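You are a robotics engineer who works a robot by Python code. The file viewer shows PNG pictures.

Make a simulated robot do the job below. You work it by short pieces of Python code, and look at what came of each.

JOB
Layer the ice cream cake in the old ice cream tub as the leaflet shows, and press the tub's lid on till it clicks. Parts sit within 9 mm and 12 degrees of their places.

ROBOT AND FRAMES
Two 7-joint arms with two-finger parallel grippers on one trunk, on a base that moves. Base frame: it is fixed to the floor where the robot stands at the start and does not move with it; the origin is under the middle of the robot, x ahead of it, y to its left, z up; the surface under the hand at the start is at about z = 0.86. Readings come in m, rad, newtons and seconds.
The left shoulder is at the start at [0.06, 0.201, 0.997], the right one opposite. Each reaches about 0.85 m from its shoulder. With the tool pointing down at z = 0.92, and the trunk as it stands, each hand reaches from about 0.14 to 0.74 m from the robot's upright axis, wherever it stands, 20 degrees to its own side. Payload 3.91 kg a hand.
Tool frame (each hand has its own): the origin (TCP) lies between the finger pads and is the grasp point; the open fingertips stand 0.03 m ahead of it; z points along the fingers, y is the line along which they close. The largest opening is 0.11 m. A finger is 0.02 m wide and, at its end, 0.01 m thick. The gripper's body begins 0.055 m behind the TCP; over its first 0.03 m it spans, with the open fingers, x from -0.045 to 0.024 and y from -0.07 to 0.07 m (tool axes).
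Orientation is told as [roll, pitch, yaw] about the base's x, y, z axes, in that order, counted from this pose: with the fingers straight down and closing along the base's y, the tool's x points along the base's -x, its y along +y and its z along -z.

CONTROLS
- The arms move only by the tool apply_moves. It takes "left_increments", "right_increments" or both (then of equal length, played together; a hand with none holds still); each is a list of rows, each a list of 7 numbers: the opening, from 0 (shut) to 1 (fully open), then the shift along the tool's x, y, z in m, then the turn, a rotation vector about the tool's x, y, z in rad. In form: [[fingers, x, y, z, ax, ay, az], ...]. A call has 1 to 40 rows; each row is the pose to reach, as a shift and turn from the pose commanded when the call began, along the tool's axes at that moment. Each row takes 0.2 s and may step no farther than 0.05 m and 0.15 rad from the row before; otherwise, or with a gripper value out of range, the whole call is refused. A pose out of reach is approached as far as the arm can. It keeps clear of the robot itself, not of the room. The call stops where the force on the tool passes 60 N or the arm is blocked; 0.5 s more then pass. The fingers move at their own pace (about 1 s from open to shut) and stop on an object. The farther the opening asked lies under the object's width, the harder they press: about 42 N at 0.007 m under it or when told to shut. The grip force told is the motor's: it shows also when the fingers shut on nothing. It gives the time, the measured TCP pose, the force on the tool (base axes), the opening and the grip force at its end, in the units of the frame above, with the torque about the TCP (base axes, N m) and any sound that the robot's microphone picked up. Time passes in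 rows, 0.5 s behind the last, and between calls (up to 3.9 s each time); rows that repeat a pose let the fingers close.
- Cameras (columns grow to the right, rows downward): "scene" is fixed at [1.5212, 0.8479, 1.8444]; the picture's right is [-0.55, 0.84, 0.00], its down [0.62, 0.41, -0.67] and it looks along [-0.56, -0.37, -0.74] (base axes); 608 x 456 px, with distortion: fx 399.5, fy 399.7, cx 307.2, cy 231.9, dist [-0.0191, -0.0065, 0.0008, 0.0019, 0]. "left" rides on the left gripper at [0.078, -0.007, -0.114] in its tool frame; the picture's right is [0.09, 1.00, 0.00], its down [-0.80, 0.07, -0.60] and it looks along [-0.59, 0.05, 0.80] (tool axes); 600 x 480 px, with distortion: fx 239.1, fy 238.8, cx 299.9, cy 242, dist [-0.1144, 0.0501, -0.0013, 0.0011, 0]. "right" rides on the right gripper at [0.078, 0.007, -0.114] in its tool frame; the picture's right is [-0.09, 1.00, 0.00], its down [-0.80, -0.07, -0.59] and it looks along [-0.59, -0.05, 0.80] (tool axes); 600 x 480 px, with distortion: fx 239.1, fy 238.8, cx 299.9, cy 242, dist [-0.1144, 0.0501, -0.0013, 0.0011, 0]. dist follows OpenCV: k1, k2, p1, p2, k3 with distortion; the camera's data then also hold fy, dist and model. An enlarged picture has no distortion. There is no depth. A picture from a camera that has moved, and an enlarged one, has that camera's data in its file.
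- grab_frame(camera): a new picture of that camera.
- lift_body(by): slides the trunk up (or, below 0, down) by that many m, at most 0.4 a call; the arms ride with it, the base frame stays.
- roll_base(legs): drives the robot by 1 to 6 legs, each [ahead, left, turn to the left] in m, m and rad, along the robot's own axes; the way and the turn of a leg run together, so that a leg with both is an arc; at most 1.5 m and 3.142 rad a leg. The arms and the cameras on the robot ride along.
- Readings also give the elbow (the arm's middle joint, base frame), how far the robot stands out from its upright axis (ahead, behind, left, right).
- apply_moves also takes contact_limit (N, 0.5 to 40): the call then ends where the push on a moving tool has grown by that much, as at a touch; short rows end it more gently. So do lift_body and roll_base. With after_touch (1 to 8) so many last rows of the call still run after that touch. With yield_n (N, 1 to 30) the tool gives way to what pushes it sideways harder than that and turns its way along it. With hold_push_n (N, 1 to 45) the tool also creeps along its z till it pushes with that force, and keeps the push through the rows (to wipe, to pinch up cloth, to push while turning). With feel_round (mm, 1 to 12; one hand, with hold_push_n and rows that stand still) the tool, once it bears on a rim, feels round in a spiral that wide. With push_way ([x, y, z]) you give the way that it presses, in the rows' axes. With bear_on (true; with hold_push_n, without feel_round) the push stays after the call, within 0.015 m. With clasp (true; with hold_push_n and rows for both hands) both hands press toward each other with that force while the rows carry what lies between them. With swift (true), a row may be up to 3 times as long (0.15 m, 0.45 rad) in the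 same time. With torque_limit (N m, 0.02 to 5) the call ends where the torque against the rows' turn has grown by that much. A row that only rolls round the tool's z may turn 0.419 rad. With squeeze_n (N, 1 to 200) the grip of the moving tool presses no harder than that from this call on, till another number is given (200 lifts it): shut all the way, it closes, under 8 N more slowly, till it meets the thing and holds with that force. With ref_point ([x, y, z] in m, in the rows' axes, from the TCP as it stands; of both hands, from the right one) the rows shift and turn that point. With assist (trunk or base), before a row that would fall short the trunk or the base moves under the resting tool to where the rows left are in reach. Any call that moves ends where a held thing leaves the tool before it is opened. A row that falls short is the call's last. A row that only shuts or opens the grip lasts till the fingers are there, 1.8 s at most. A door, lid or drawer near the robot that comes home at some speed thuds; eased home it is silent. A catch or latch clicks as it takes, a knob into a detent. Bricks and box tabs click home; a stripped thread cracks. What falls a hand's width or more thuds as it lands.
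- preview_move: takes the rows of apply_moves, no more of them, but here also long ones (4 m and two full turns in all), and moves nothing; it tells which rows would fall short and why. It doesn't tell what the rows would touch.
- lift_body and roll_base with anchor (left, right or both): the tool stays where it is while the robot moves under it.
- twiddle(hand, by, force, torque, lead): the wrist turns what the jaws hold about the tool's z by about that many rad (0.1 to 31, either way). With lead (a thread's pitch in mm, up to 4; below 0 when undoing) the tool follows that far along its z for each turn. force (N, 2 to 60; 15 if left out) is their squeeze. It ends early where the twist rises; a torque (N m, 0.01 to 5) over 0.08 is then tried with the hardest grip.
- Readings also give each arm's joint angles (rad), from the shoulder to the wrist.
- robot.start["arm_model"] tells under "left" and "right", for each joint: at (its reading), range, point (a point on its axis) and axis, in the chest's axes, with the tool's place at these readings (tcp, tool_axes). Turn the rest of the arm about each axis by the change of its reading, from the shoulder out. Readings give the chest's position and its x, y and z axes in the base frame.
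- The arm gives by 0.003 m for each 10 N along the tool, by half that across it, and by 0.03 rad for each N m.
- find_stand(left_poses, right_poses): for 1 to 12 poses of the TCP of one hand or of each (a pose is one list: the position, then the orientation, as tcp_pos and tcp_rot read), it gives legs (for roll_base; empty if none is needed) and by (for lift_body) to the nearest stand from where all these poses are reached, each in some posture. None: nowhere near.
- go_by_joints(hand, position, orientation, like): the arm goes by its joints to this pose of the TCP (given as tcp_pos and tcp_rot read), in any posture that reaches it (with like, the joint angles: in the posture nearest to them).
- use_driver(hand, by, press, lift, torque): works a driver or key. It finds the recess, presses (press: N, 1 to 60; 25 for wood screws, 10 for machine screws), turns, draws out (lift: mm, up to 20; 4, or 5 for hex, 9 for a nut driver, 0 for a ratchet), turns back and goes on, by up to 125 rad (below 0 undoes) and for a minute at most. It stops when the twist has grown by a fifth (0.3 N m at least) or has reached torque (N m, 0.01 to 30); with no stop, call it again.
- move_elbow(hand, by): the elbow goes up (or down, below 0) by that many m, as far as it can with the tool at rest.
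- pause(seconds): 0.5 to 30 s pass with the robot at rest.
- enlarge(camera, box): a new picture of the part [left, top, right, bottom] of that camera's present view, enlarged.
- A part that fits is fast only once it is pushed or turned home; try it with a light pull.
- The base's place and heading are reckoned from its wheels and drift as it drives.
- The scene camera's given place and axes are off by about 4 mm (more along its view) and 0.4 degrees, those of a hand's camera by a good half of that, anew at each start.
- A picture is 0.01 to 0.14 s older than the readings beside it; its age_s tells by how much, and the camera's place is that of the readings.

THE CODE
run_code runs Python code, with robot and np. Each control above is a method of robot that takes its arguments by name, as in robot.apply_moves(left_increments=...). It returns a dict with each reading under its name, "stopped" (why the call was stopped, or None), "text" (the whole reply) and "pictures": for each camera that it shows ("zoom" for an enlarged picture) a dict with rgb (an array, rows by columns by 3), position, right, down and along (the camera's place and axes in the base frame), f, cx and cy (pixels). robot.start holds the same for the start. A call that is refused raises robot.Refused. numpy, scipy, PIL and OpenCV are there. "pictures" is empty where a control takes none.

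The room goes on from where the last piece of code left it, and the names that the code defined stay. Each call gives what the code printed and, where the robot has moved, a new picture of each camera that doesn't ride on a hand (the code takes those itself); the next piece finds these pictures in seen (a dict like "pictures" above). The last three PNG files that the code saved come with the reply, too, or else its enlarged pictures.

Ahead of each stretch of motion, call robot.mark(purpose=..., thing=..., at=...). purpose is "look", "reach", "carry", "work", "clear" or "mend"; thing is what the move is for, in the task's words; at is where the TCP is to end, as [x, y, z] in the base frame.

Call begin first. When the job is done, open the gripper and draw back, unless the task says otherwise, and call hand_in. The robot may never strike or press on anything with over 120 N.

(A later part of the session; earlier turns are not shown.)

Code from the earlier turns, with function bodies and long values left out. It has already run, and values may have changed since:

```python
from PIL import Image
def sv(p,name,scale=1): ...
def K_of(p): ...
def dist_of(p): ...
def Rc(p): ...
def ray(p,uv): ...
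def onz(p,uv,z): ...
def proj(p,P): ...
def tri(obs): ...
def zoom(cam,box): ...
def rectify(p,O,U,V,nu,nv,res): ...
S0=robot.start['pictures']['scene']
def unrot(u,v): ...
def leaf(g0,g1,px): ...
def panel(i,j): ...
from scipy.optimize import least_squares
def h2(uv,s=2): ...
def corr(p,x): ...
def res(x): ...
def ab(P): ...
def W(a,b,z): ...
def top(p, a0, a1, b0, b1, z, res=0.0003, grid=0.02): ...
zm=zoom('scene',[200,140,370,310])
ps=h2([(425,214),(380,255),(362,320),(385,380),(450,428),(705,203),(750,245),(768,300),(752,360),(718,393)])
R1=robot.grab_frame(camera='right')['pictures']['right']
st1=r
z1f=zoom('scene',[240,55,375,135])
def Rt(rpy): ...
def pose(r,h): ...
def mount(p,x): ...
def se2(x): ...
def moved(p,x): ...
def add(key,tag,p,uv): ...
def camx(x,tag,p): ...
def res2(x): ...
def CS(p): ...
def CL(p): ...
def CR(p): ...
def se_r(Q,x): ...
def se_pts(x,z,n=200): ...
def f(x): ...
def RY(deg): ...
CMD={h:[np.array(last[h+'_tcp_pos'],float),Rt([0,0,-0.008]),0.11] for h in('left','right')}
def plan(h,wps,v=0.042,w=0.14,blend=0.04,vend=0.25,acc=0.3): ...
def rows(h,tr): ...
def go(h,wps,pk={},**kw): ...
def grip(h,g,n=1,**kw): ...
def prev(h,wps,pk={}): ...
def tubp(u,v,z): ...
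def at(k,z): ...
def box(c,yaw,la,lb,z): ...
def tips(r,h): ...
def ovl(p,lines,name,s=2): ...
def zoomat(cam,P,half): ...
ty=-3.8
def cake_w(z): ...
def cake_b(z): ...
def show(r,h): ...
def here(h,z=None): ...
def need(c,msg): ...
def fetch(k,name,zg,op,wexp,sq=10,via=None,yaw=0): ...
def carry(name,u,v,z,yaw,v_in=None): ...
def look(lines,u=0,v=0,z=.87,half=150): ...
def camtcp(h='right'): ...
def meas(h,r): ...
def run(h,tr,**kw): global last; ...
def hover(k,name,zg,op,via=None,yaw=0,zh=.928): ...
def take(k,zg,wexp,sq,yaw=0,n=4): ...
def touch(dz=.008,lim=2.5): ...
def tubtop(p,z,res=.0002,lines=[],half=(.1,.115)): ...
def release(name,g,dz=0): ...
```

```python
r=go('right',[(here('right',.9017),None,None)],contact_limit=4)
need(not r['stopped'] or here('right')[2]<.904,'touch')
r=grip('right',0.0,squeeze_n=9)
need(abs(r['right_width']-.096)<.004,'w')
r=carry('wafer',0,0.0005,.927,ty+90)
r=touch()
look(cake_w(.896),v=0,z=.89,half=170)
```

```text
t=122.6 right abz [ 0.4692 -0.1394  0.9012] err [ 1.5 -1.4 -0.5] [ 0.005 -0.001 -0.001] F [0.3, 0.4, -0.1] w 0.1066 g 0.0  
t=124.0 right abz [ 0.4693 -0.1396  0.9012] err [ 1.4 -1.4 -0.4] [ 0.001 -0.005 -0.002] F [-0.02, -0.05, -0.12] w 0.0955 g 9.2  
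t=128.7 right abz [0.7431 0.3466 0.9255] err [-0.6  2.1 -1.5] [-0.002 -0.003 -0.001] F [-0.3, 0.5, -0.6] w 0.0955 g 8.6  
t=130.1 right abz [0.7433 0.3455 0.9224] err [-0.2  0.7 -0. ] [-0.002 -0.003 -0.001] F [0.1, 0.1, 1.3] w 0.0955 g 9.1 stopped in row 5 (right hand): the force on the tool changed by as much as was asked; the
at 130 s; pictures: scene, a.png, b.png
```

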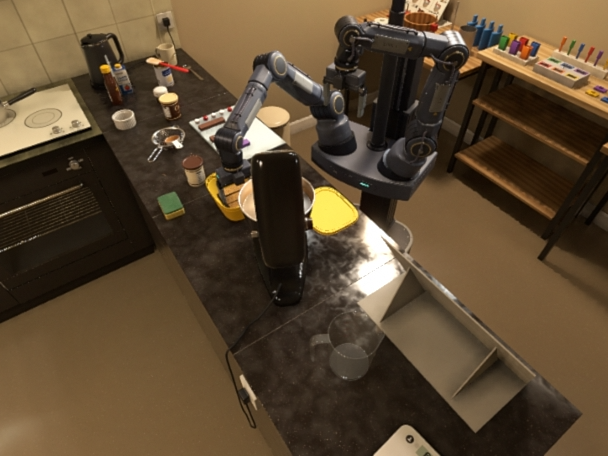

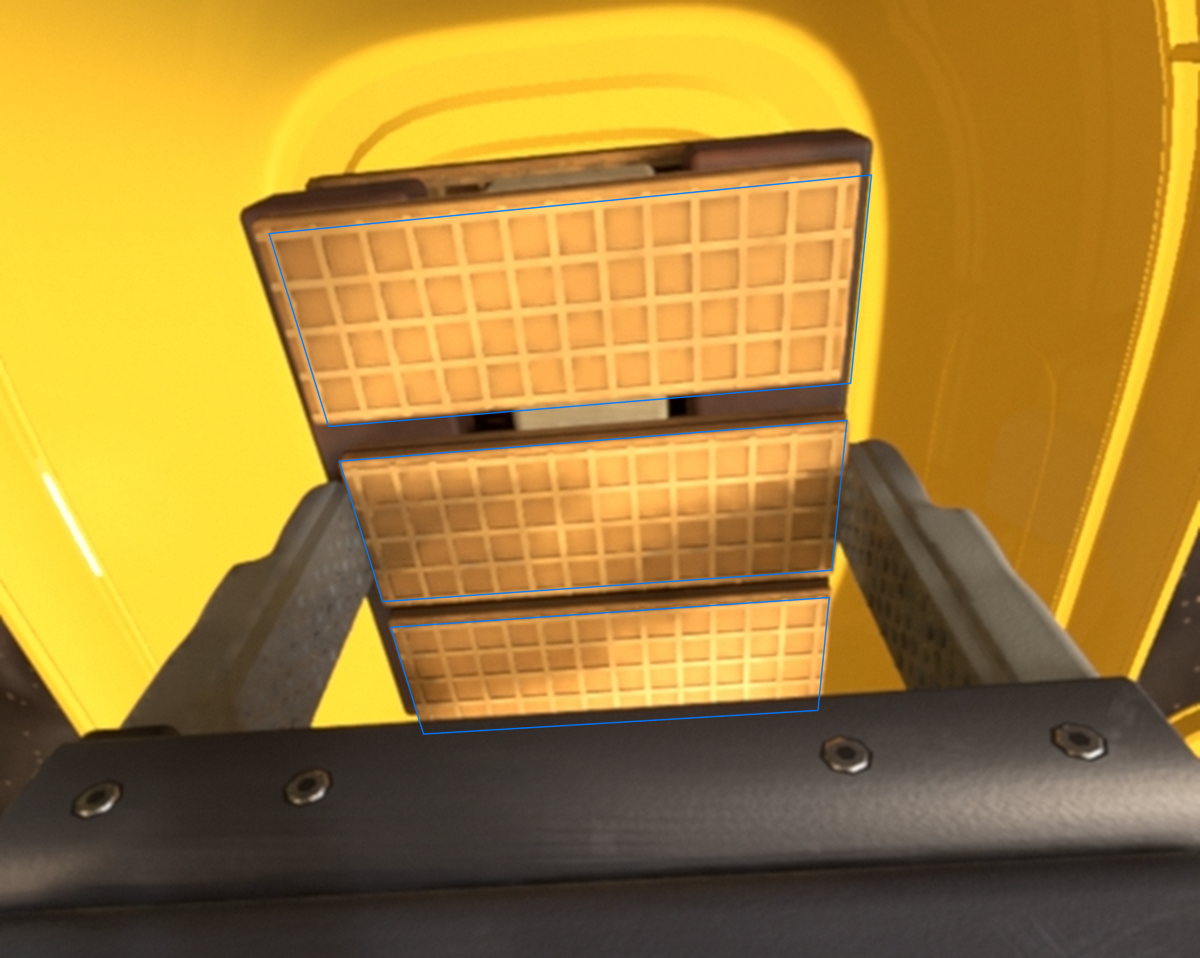

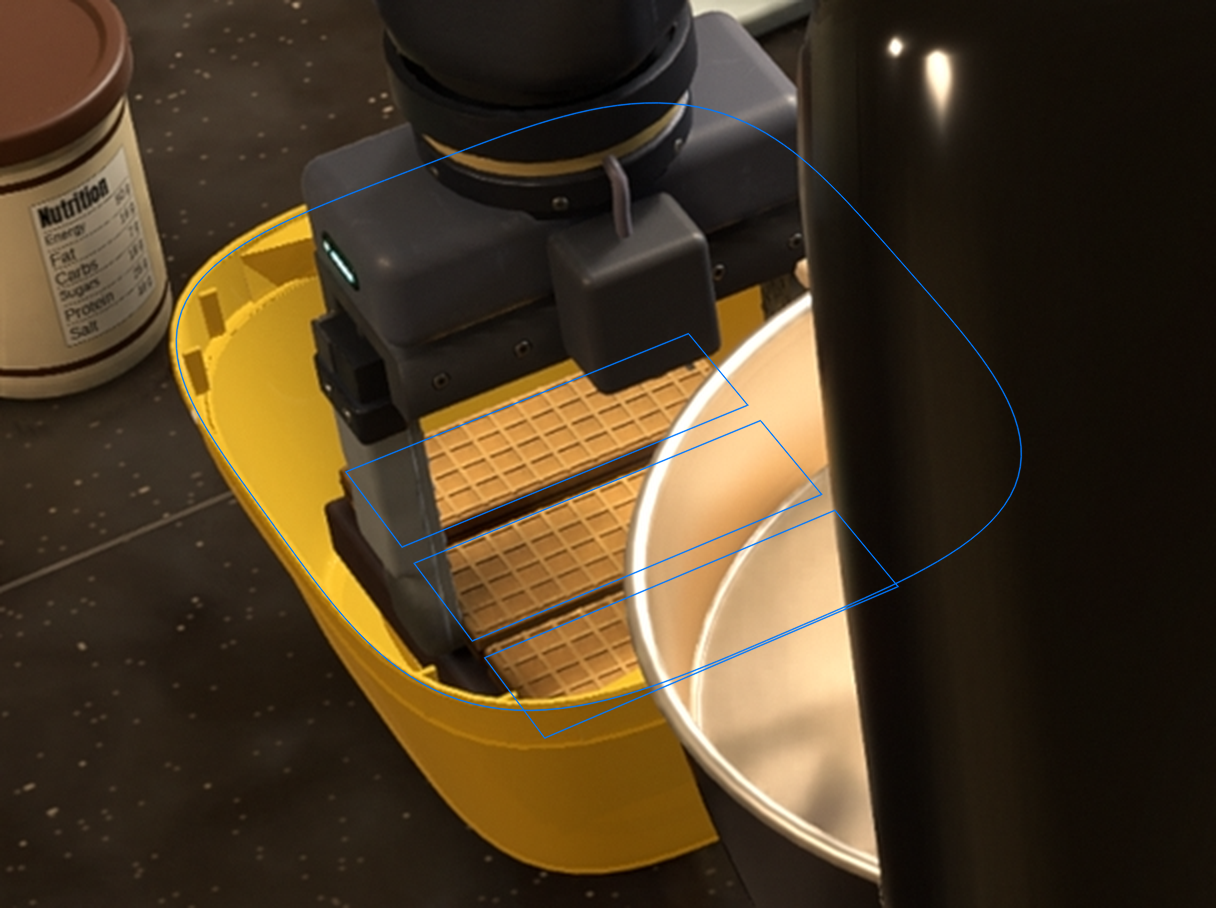

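```python
release('wafer',.1005,dz=.002)
hover('B3','chocolate ice cream bar',.9035,.041)
zs=zoomat('scene',W(*tubp(0,0,.92)),42)
Image.fromarray(tubtop(zs,.887,lines=cake_b(.887))).save('c.png')
```

```text
t=130.8 right abz [0.7441 0.3449 0.9241] err [0.6 0.  0.4] [-0.002 -0.003 -0.001] F [-0.2, 0.7, 0.4] w 0.1002 g 0.0  
t=135.3 right abz [ 0.5939 -0.0308  0.9269] err [-0.   3.2 -1.1] [0.002 0.002 0.004] F [-0.9, -0.3, -0.1] w 0.0466 g 0.1
at 135 s; pictures: scene, a.png, b.png, c.png
```

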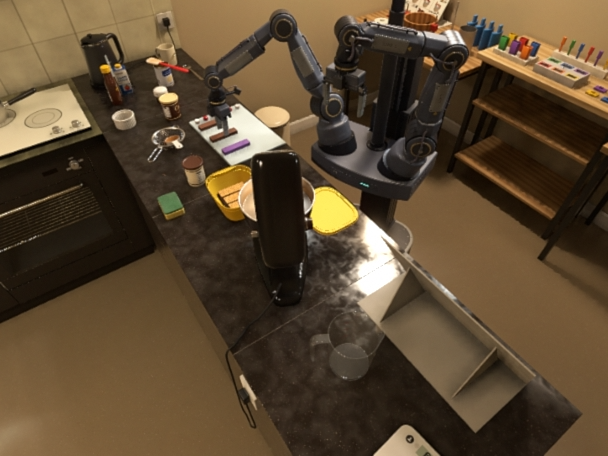

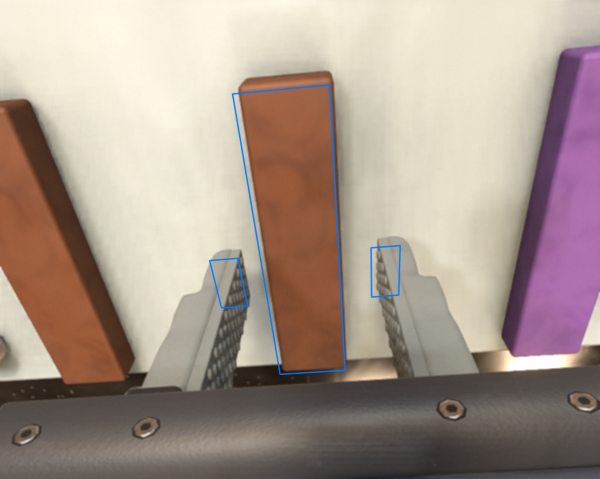

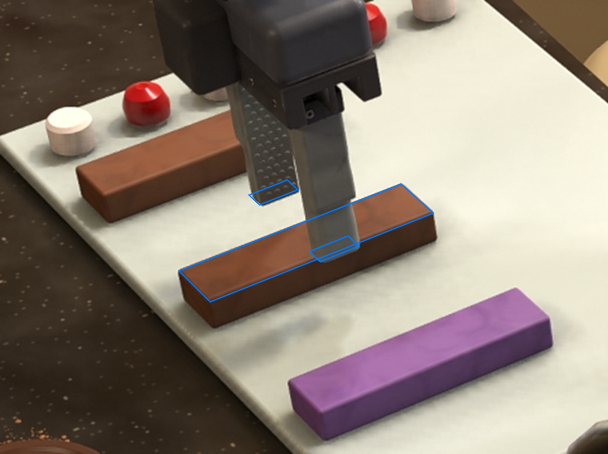

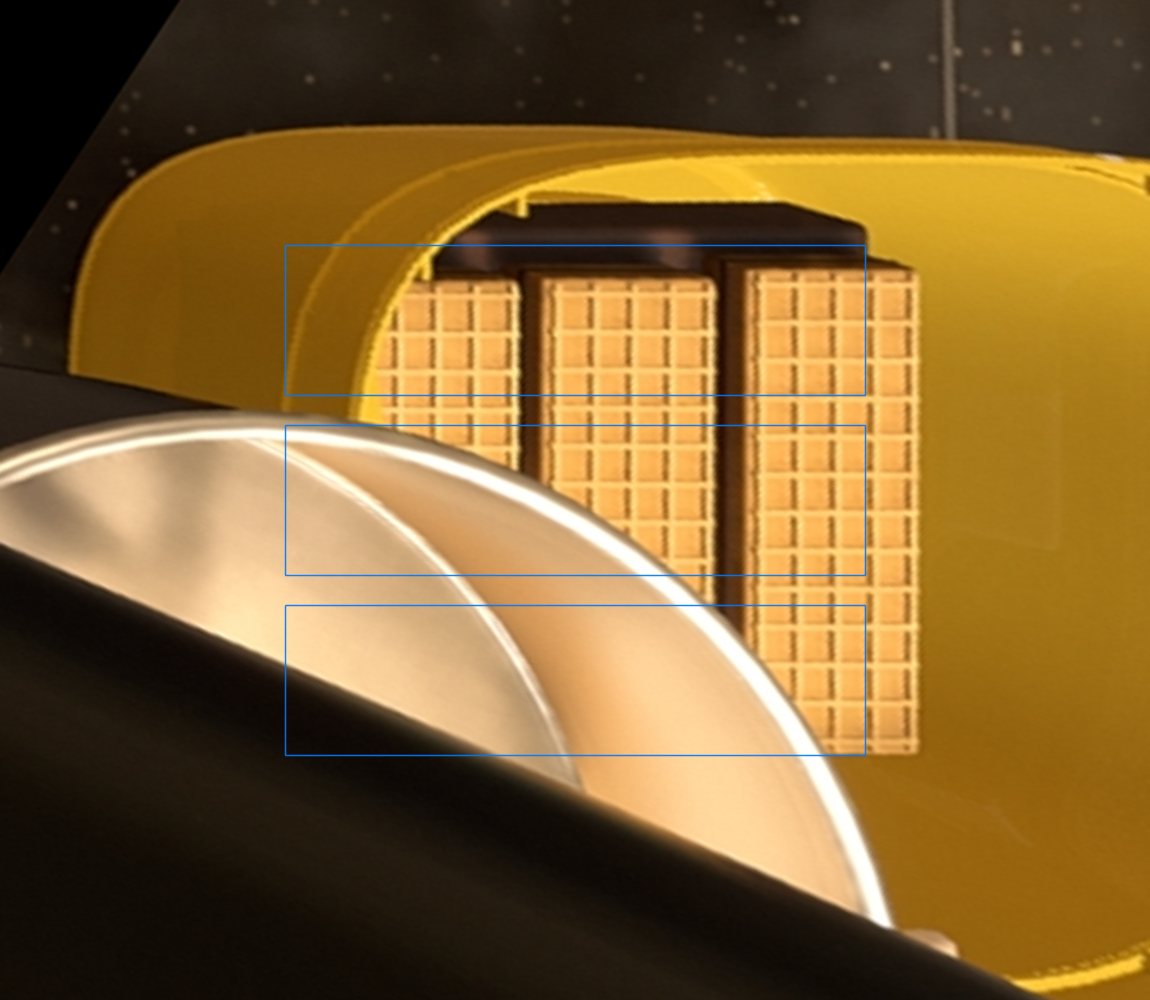

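```python
take('B3',.9035,.029,10,n=5)
carry('chocolate ice cream bar',.0355,0,.9355,ty+90)
r=touch()
look(cake_b(.914),z=.90,half=170)
```

```text
t=138.2 right abz [ 0.5943 -0.0341  0.9029] err [ 0.4 -0.  -0.6] [0.002 0.    0.001] F [0.13, -0.01, 0.21] w 0.0293 g 11.5  
t=142.4 right abz [0.779  0.341  0.9361] err [ 0.  -0.6  0.6] [ 0.004 -0.002 -0.003] F [-0.2, -0.2, -0.6] w 0.0293 g 11.1  
t=144.1 right abz [0.7791 0.3414 0.9312] err [ 0.1 -0.1 -0. ] [ 0.004  0.    -0.003] F [0.1, -0.4, 0.7] w 0.0293 g 11.3 stopped in row 5 (right hand): the force on the tool changed by as much as was asked; the
at 144 s; pictures: scene, a.png, b.png
```

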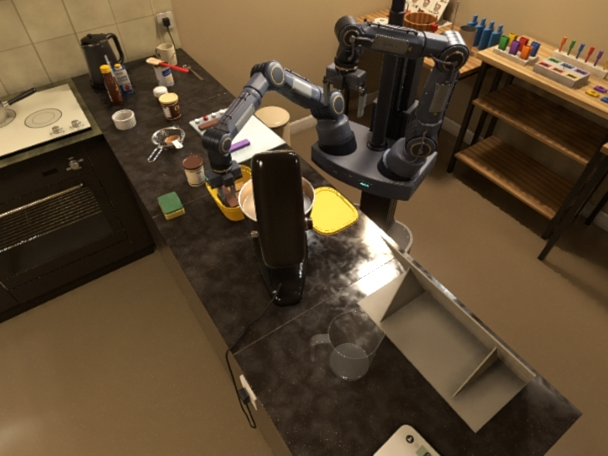

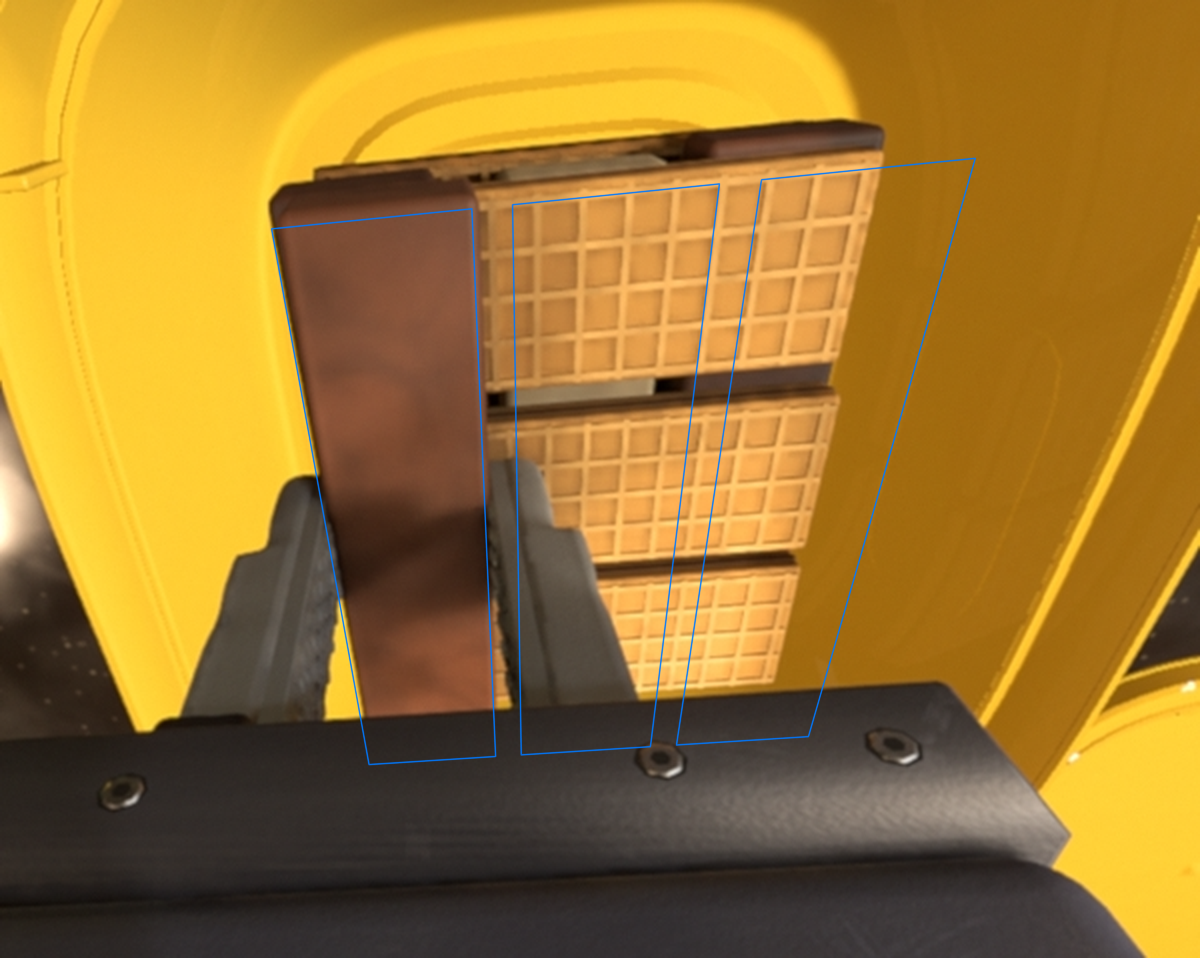

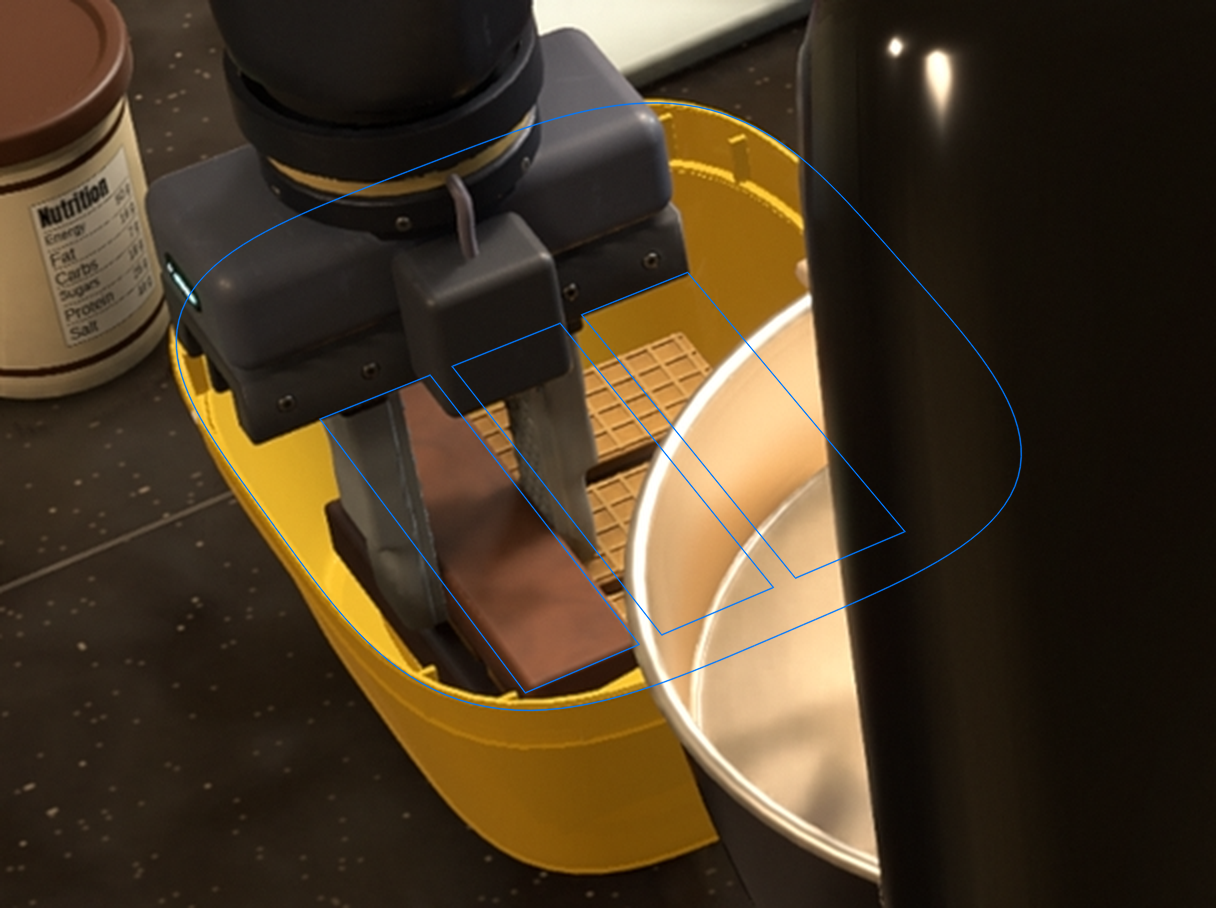

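```python
release('chocolate ice cream bar',.037)
hover('B1','chocolate ice cream bar',.9035,.041)
```

```text
t=144.9 right abz [0.7787 0.3419 0.9308] err [-0.3  0.4  0.3] [-0.001 -0.005 -0.001] F [0.05, 0.35, 0.37] w 0.0372 g 0.0  
t=149.1 right abz [ 0.5931 -0.1379  0.9258] err [-0.2  0.2 -2.2] [ 0.001 -0.003  0.005] F [0.4, 0.8, -0.8] w 0.0412 g 0.0
at 149 s; pictures: scene, a.png, b.png
```

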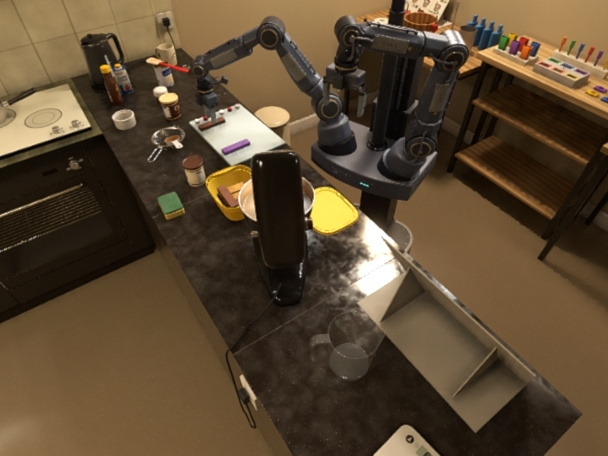

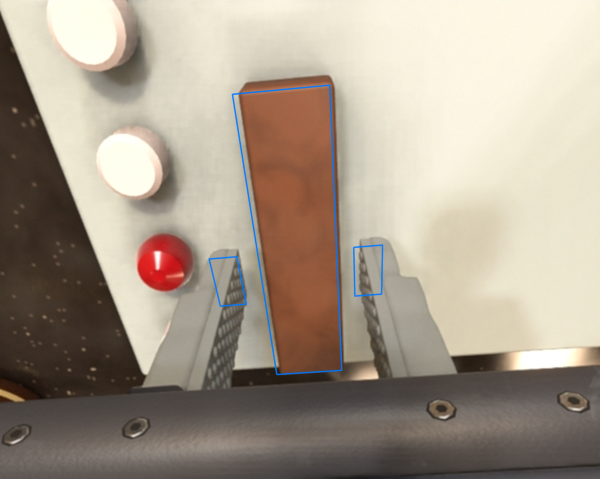

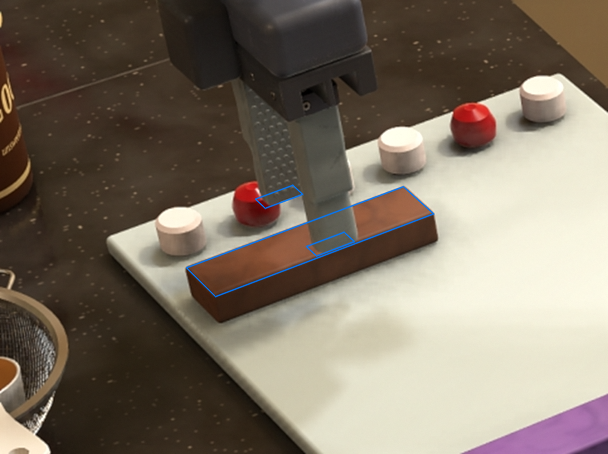

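```python
take('B1',.9035,.029,10,n=5)
carry('chocolate ice cream bar',-.0355,0,.935,ty+90)
r=touch()
look(cake_b(.913),z=.90,half=170)
```

```text
t=152.2 right abz [ 0.5927 -0.138   0.9031] err [-0.6  0.  -0.4] [ 0.001 -0.003  0.005] F [-0.1, -0.09, 0.16] w 0.0292 g 11.0  
t=156.7 right abz [0.7096 0.3447 0.9337] err [ 1.5 -1.7 -1.3] [ 0.002  0.007 -0.001] F [-0.8, 0.1, 0.5] w 0.0292 g 11.0  
t=158.2 right abz [0.7093 0.3456 0.9304] err [ 0.9 -0.5 -0. ] [ 0.001  0.005 -0.001] F [0.3, -0.3, 0.7] w 0.0292 g 10.2 stopped in row 5 (right hand): the force on the tool changed by as much as was asked; the
at 158 s; pictures: scene, a.png, b.png
```

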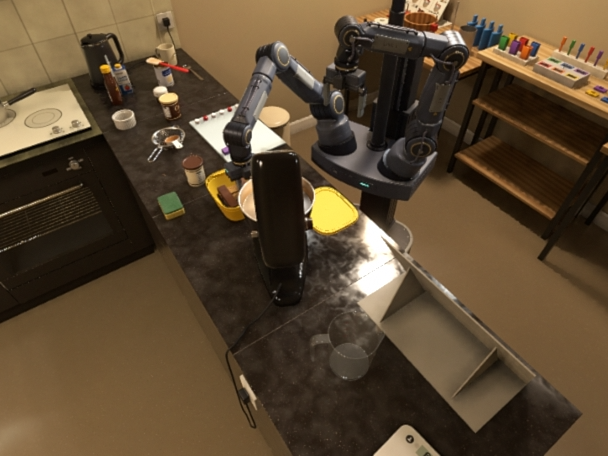

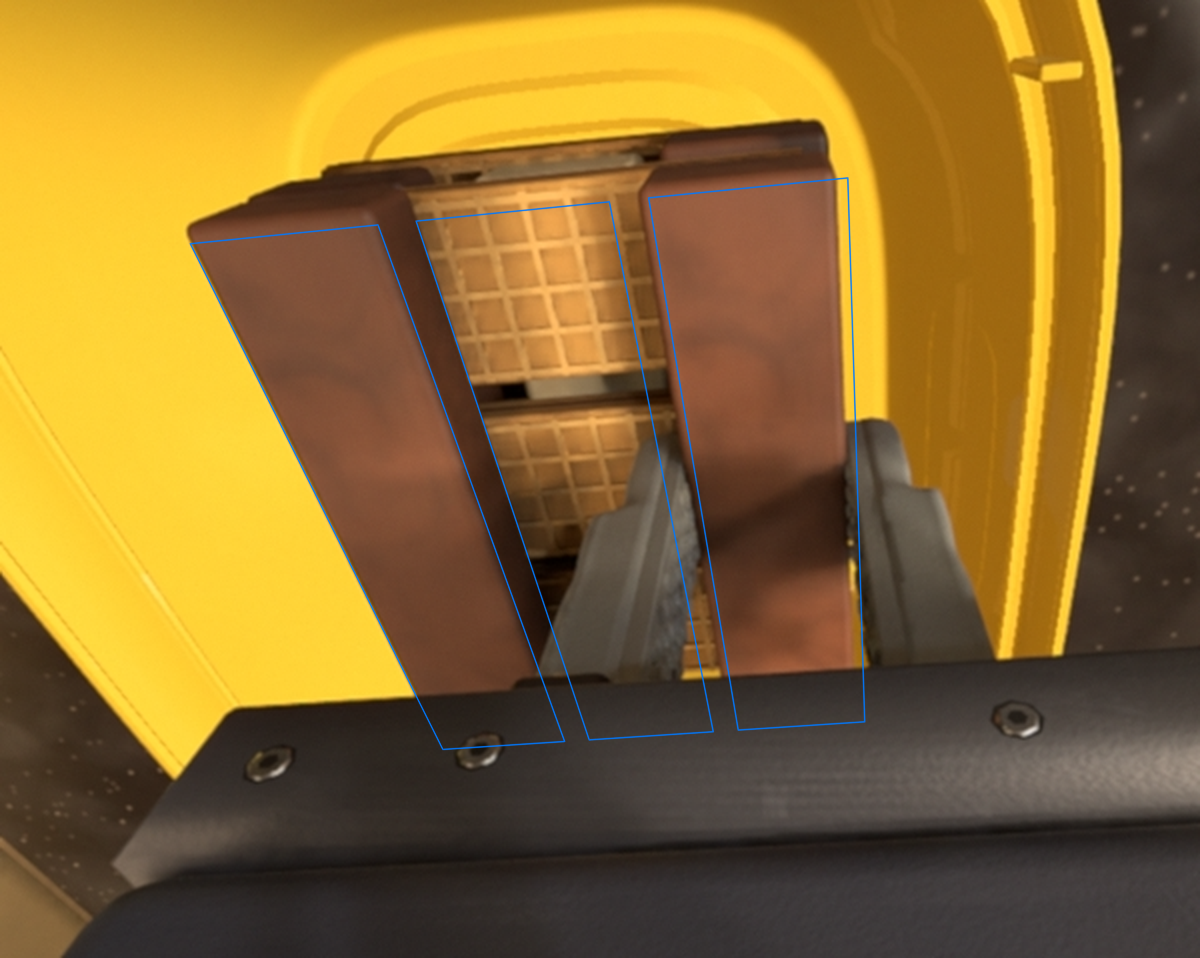

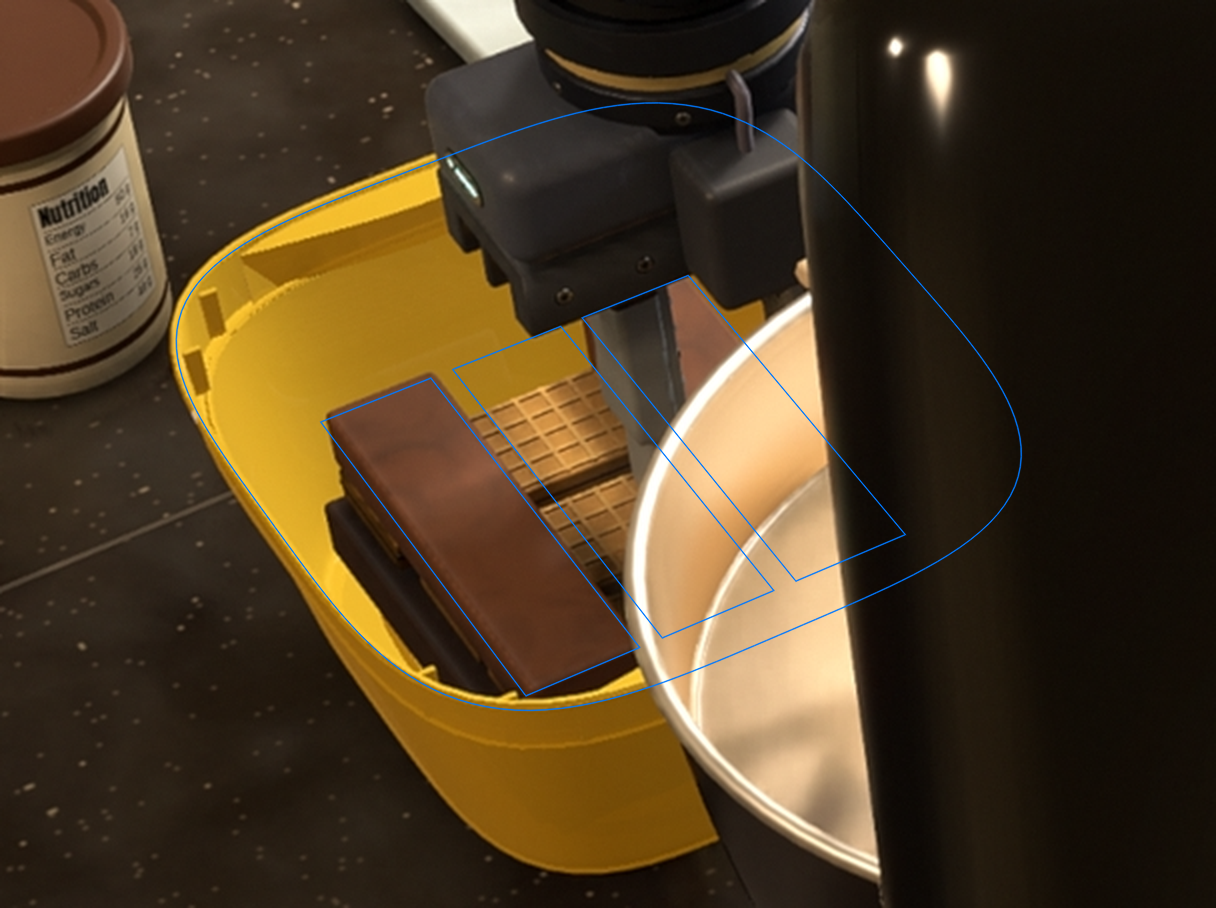

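```python
release('chocolate ice cream bar',.037)
hover('B5','purple ice cream bar',.909,.040)
```

```text
t=159.0 right abz [0.7081 0.346  0.9305] err [-0.3 -0.1  0.7] [-0.005 -0.001 -0.   ] F [0.15, -0.1, 0.04] w 0.0373 g 0.0  
t=163.1 right abz [0.5947 0.0715 0.9294] err [0.7 1.1 1.4] [0.005 0.002 0.001] F [-0.1, -0.5, 0.5] w 0.0406 g 0.1
at 163 s; pictures: scene, a.png, b.png
```

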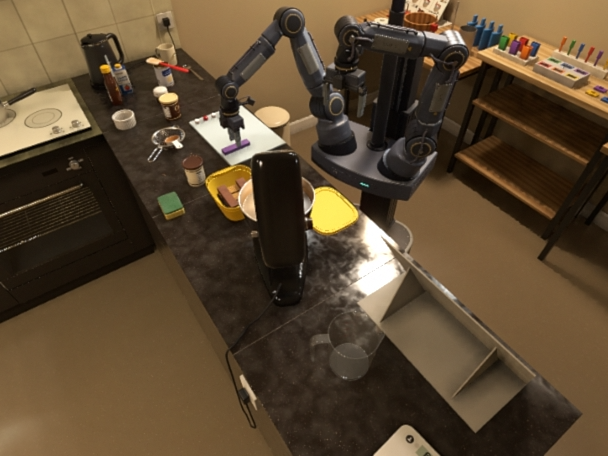

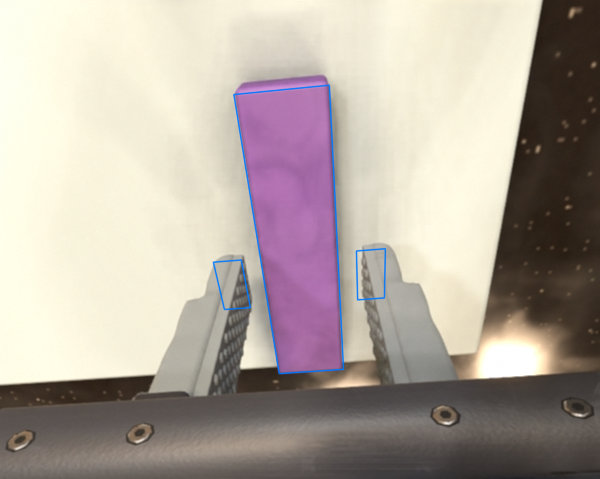

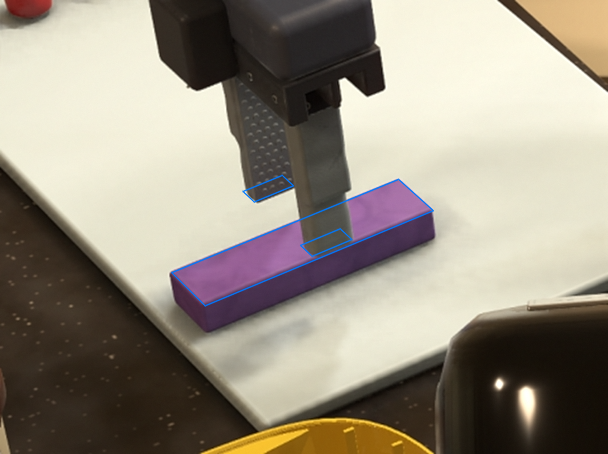

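```python
take('B5',.9092,.029,8,n=5)
r=carry('purple ice cream bar',0,0,.949,ty+90)
look(cake_b(.913),z=.90,half=170)
```

```text
t=165.9 right abz [0.5955 0.0707 0.9094] err [1.4 0.3 0.2] [-0.001 -0.002  0.002] F [0.0, -0.04, -0.01] w 0.0295 g 8.7  
t=170.0 right abz [0.7445 0.3426 0.9482] err [ 0.9 -1.4 -0.8] [0.001 0.003 0.004] F [1.6, -0.3, -0.6] w 0.0295 g 9.1
at 170 s; pictures: scene, a.png, b.png
```

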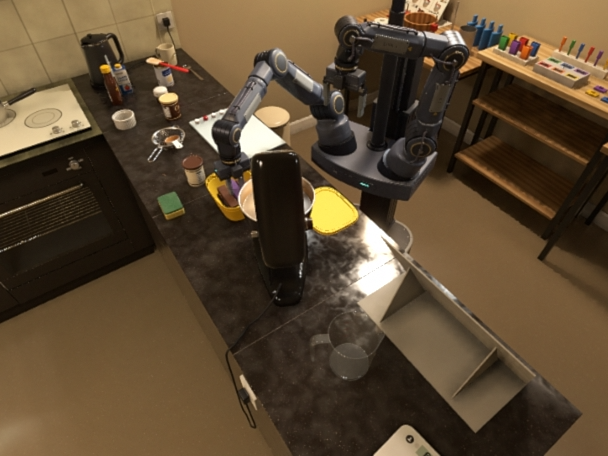

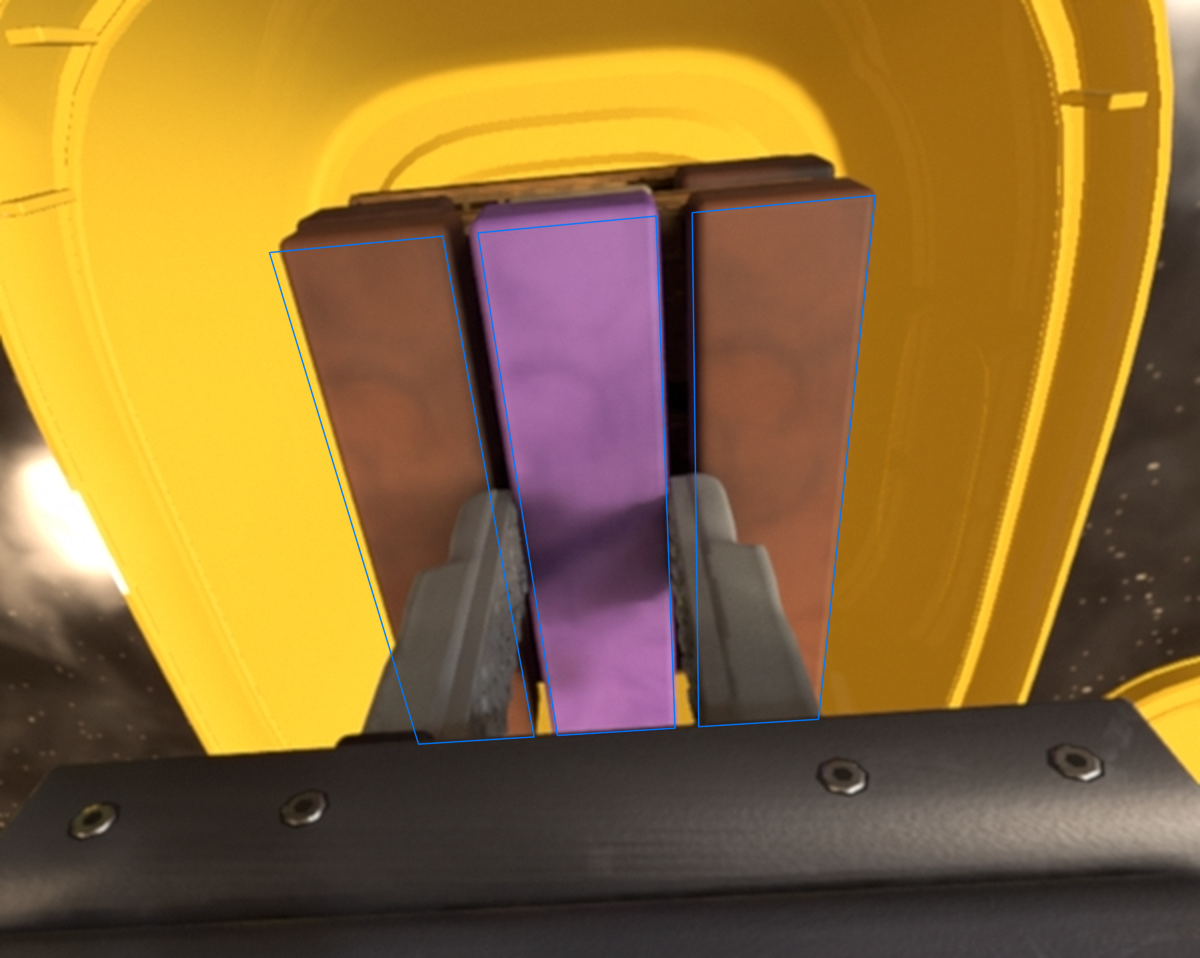

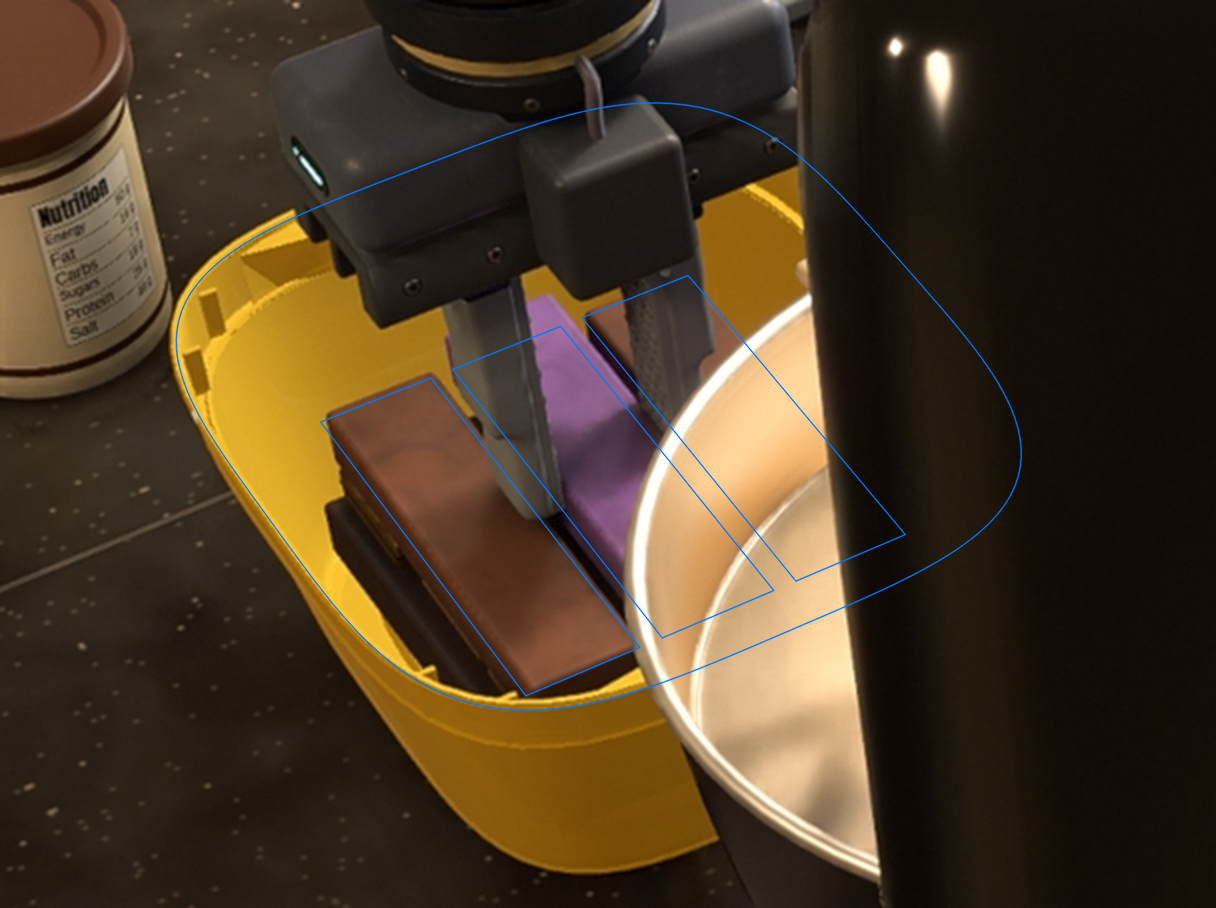

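```python
release('purple ice cream bar',.0345)
look(cake_b(.913),z=.90,half=170)
pr1=h2([(978,626),(1030,614),(1090,612),(1135,625),(1157,650),(1145,680),(1110,707),(1065,728)])
def f(x):
    return np.r_[np.linalg.norm(onz(CS(zm),ps,x[2])[:,:2]-x[:2],axis=1)-x[3],np.linalg.norm(onz(CR(R1),pr1,x[2])[:,:2]-x[:2],axis=1)-x[3]]
o=least_squares(f,[.87,.3,1.05,.11]);print('bowl',ab(o.x[:3]),o.x[3],np.round(o.fun,3))
T,R=pose(st1,'left');p=CS(z1f)
for y in(.055,.06,.065,.07):print(y,(proj(p,[T+R@[.028,y,-.095],T+R@[-.028,-y,-.095]])*2).round().tolist())
print('tin',ab(onz(CS(S0),[(173,119)],.858)),ab(onz(CS(S0),[(168,98)],.96)))
```

```text
t=170.7 right abz [0.7443 0.3423 0.9484] err [ 0.5 -1.5 -0.4] [0.001 0.003 0.003] F [-0.17, -0.02, -0.2] w 0.0341 g 0.0  
bowl [0.7229 0.5722 1.0523] 0.11025109355563538 [-0.001  0.    -0.001 -0.     0.    -0.001 -0.001 -0.001  0.001 -0.001  0.001  0.001  0.001 -0.    -0.    -0.     0.001  0.002]
0.055 [[1143.0, 250.0], [760.0, 228.0]]
0.06 [[1156.0, 254.0], [747.0, 224.0]]
0.065 [[1170.0, 258.0], [734.0, 220.0]]
0.07 [[1184.0, 262.0], [721.0, 216.0]]
tin [ 0.7028 -0.308   0.858 ] [ 0.6994 -0.3071  0.96  ]
at 171 s; pictures: scene, a.png, b.png
```

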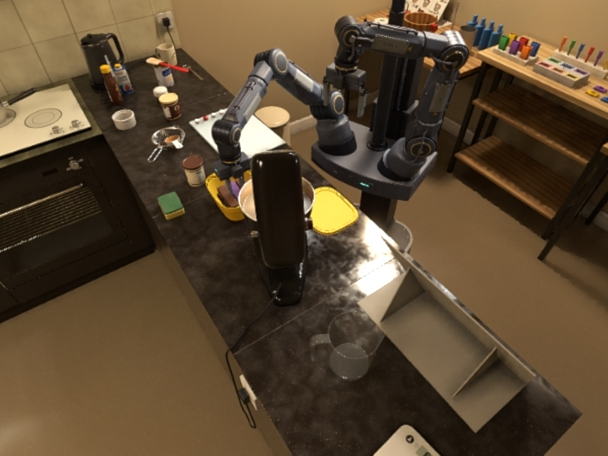

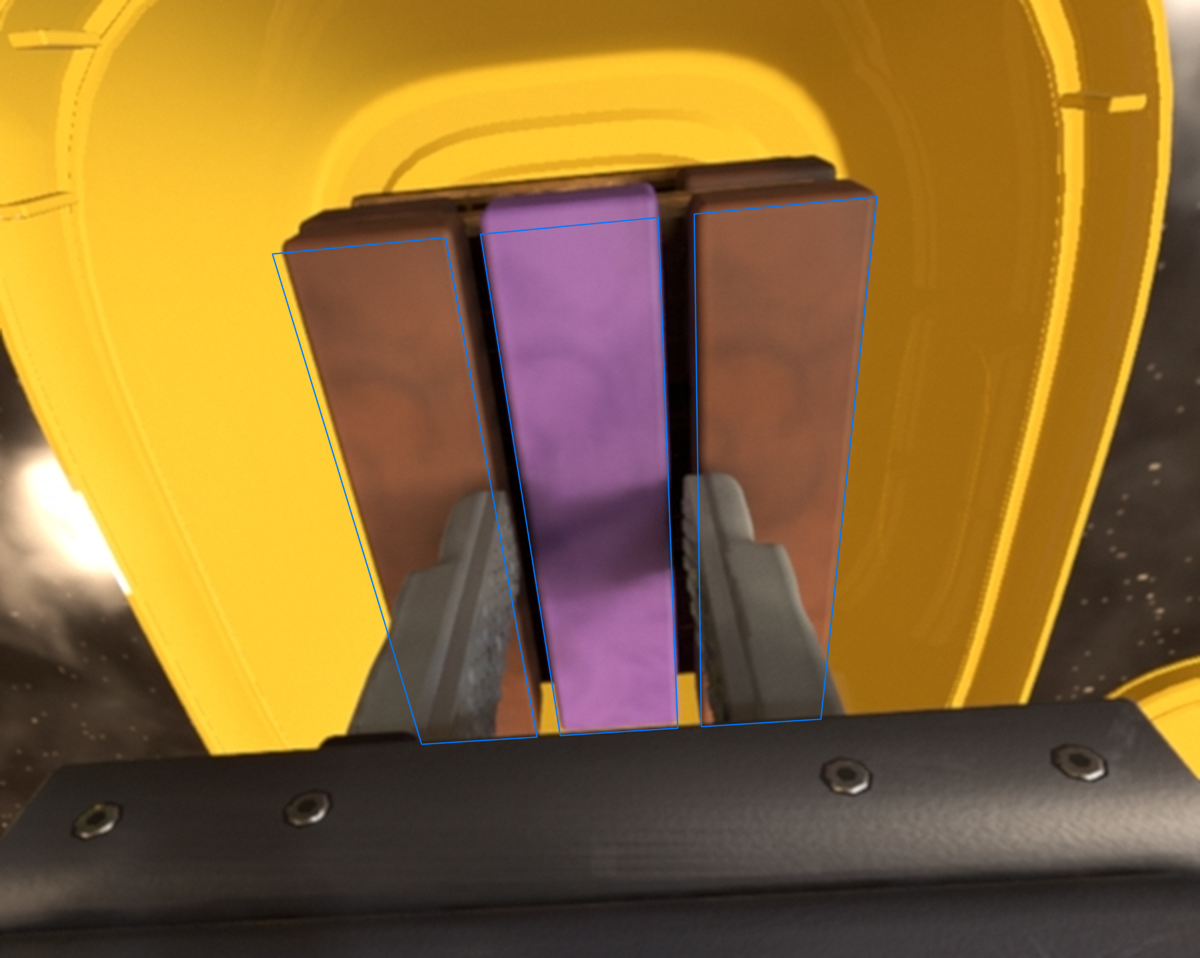

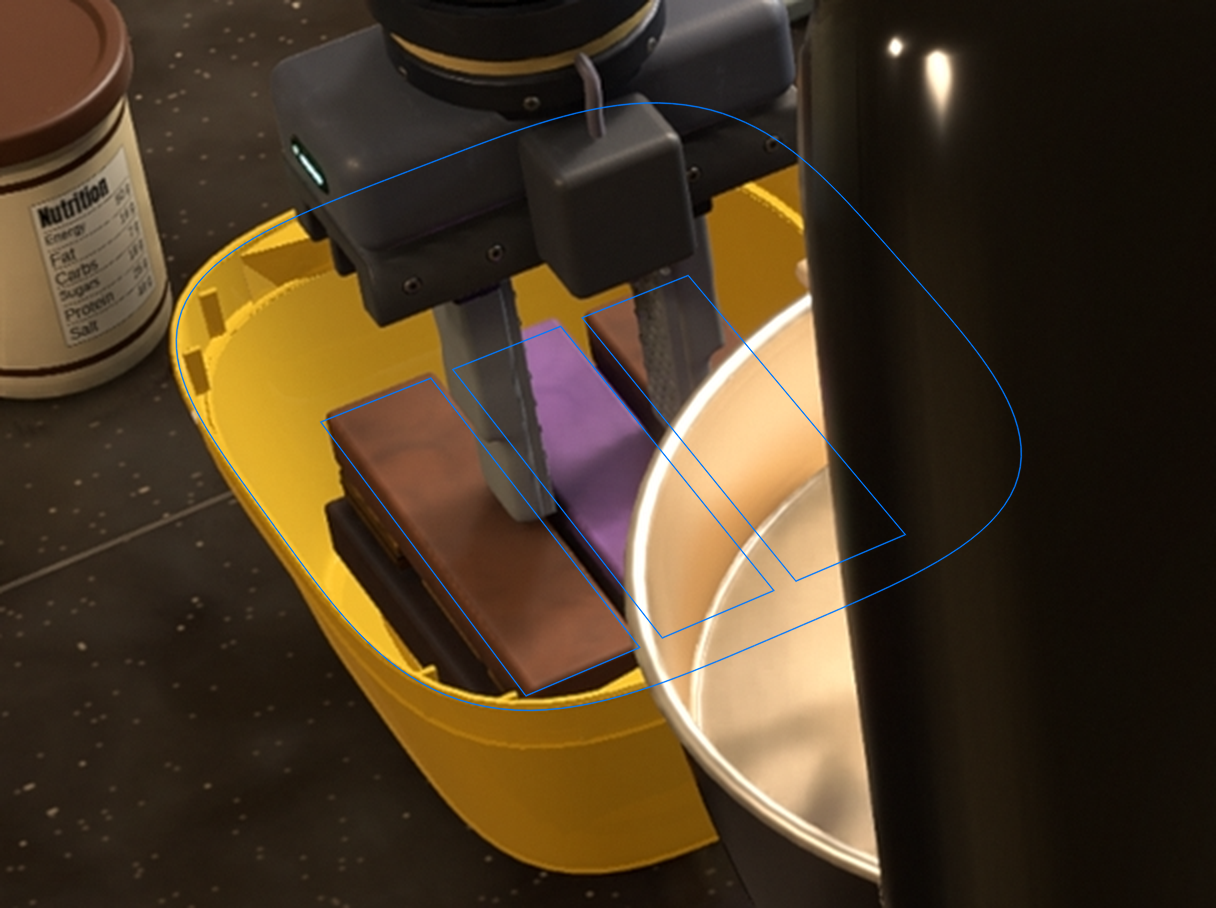

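```python
hover('C2','cherry',.9028,.032)
def circ(u,v,z,r_=.01): return np.array([W(*tubp(u+r_*np.cos(t),v+r_*np.sin(t),z)) for t in np.linspace(0,2*np.pi,30)])
TOPS=[(0,.0197),(0,-.0197),(.0353,.0393),(-.0353,.0393),(.0353,-.0393),(-.0353,-.0393)]
def cake_t(z): return [circ(u,v,z) for u,v in TOPS]
```

```text
t=175.0 right abz [ 0.5934 -0.1929  0.9293] err [-1.4  1.5  1.3] [ 0.003 -0.001  0.002] F [0.5, -0.5, -0.7] w 0.0316 g 0.0
at 175 s; pictures: scene, a.png, b.png
```

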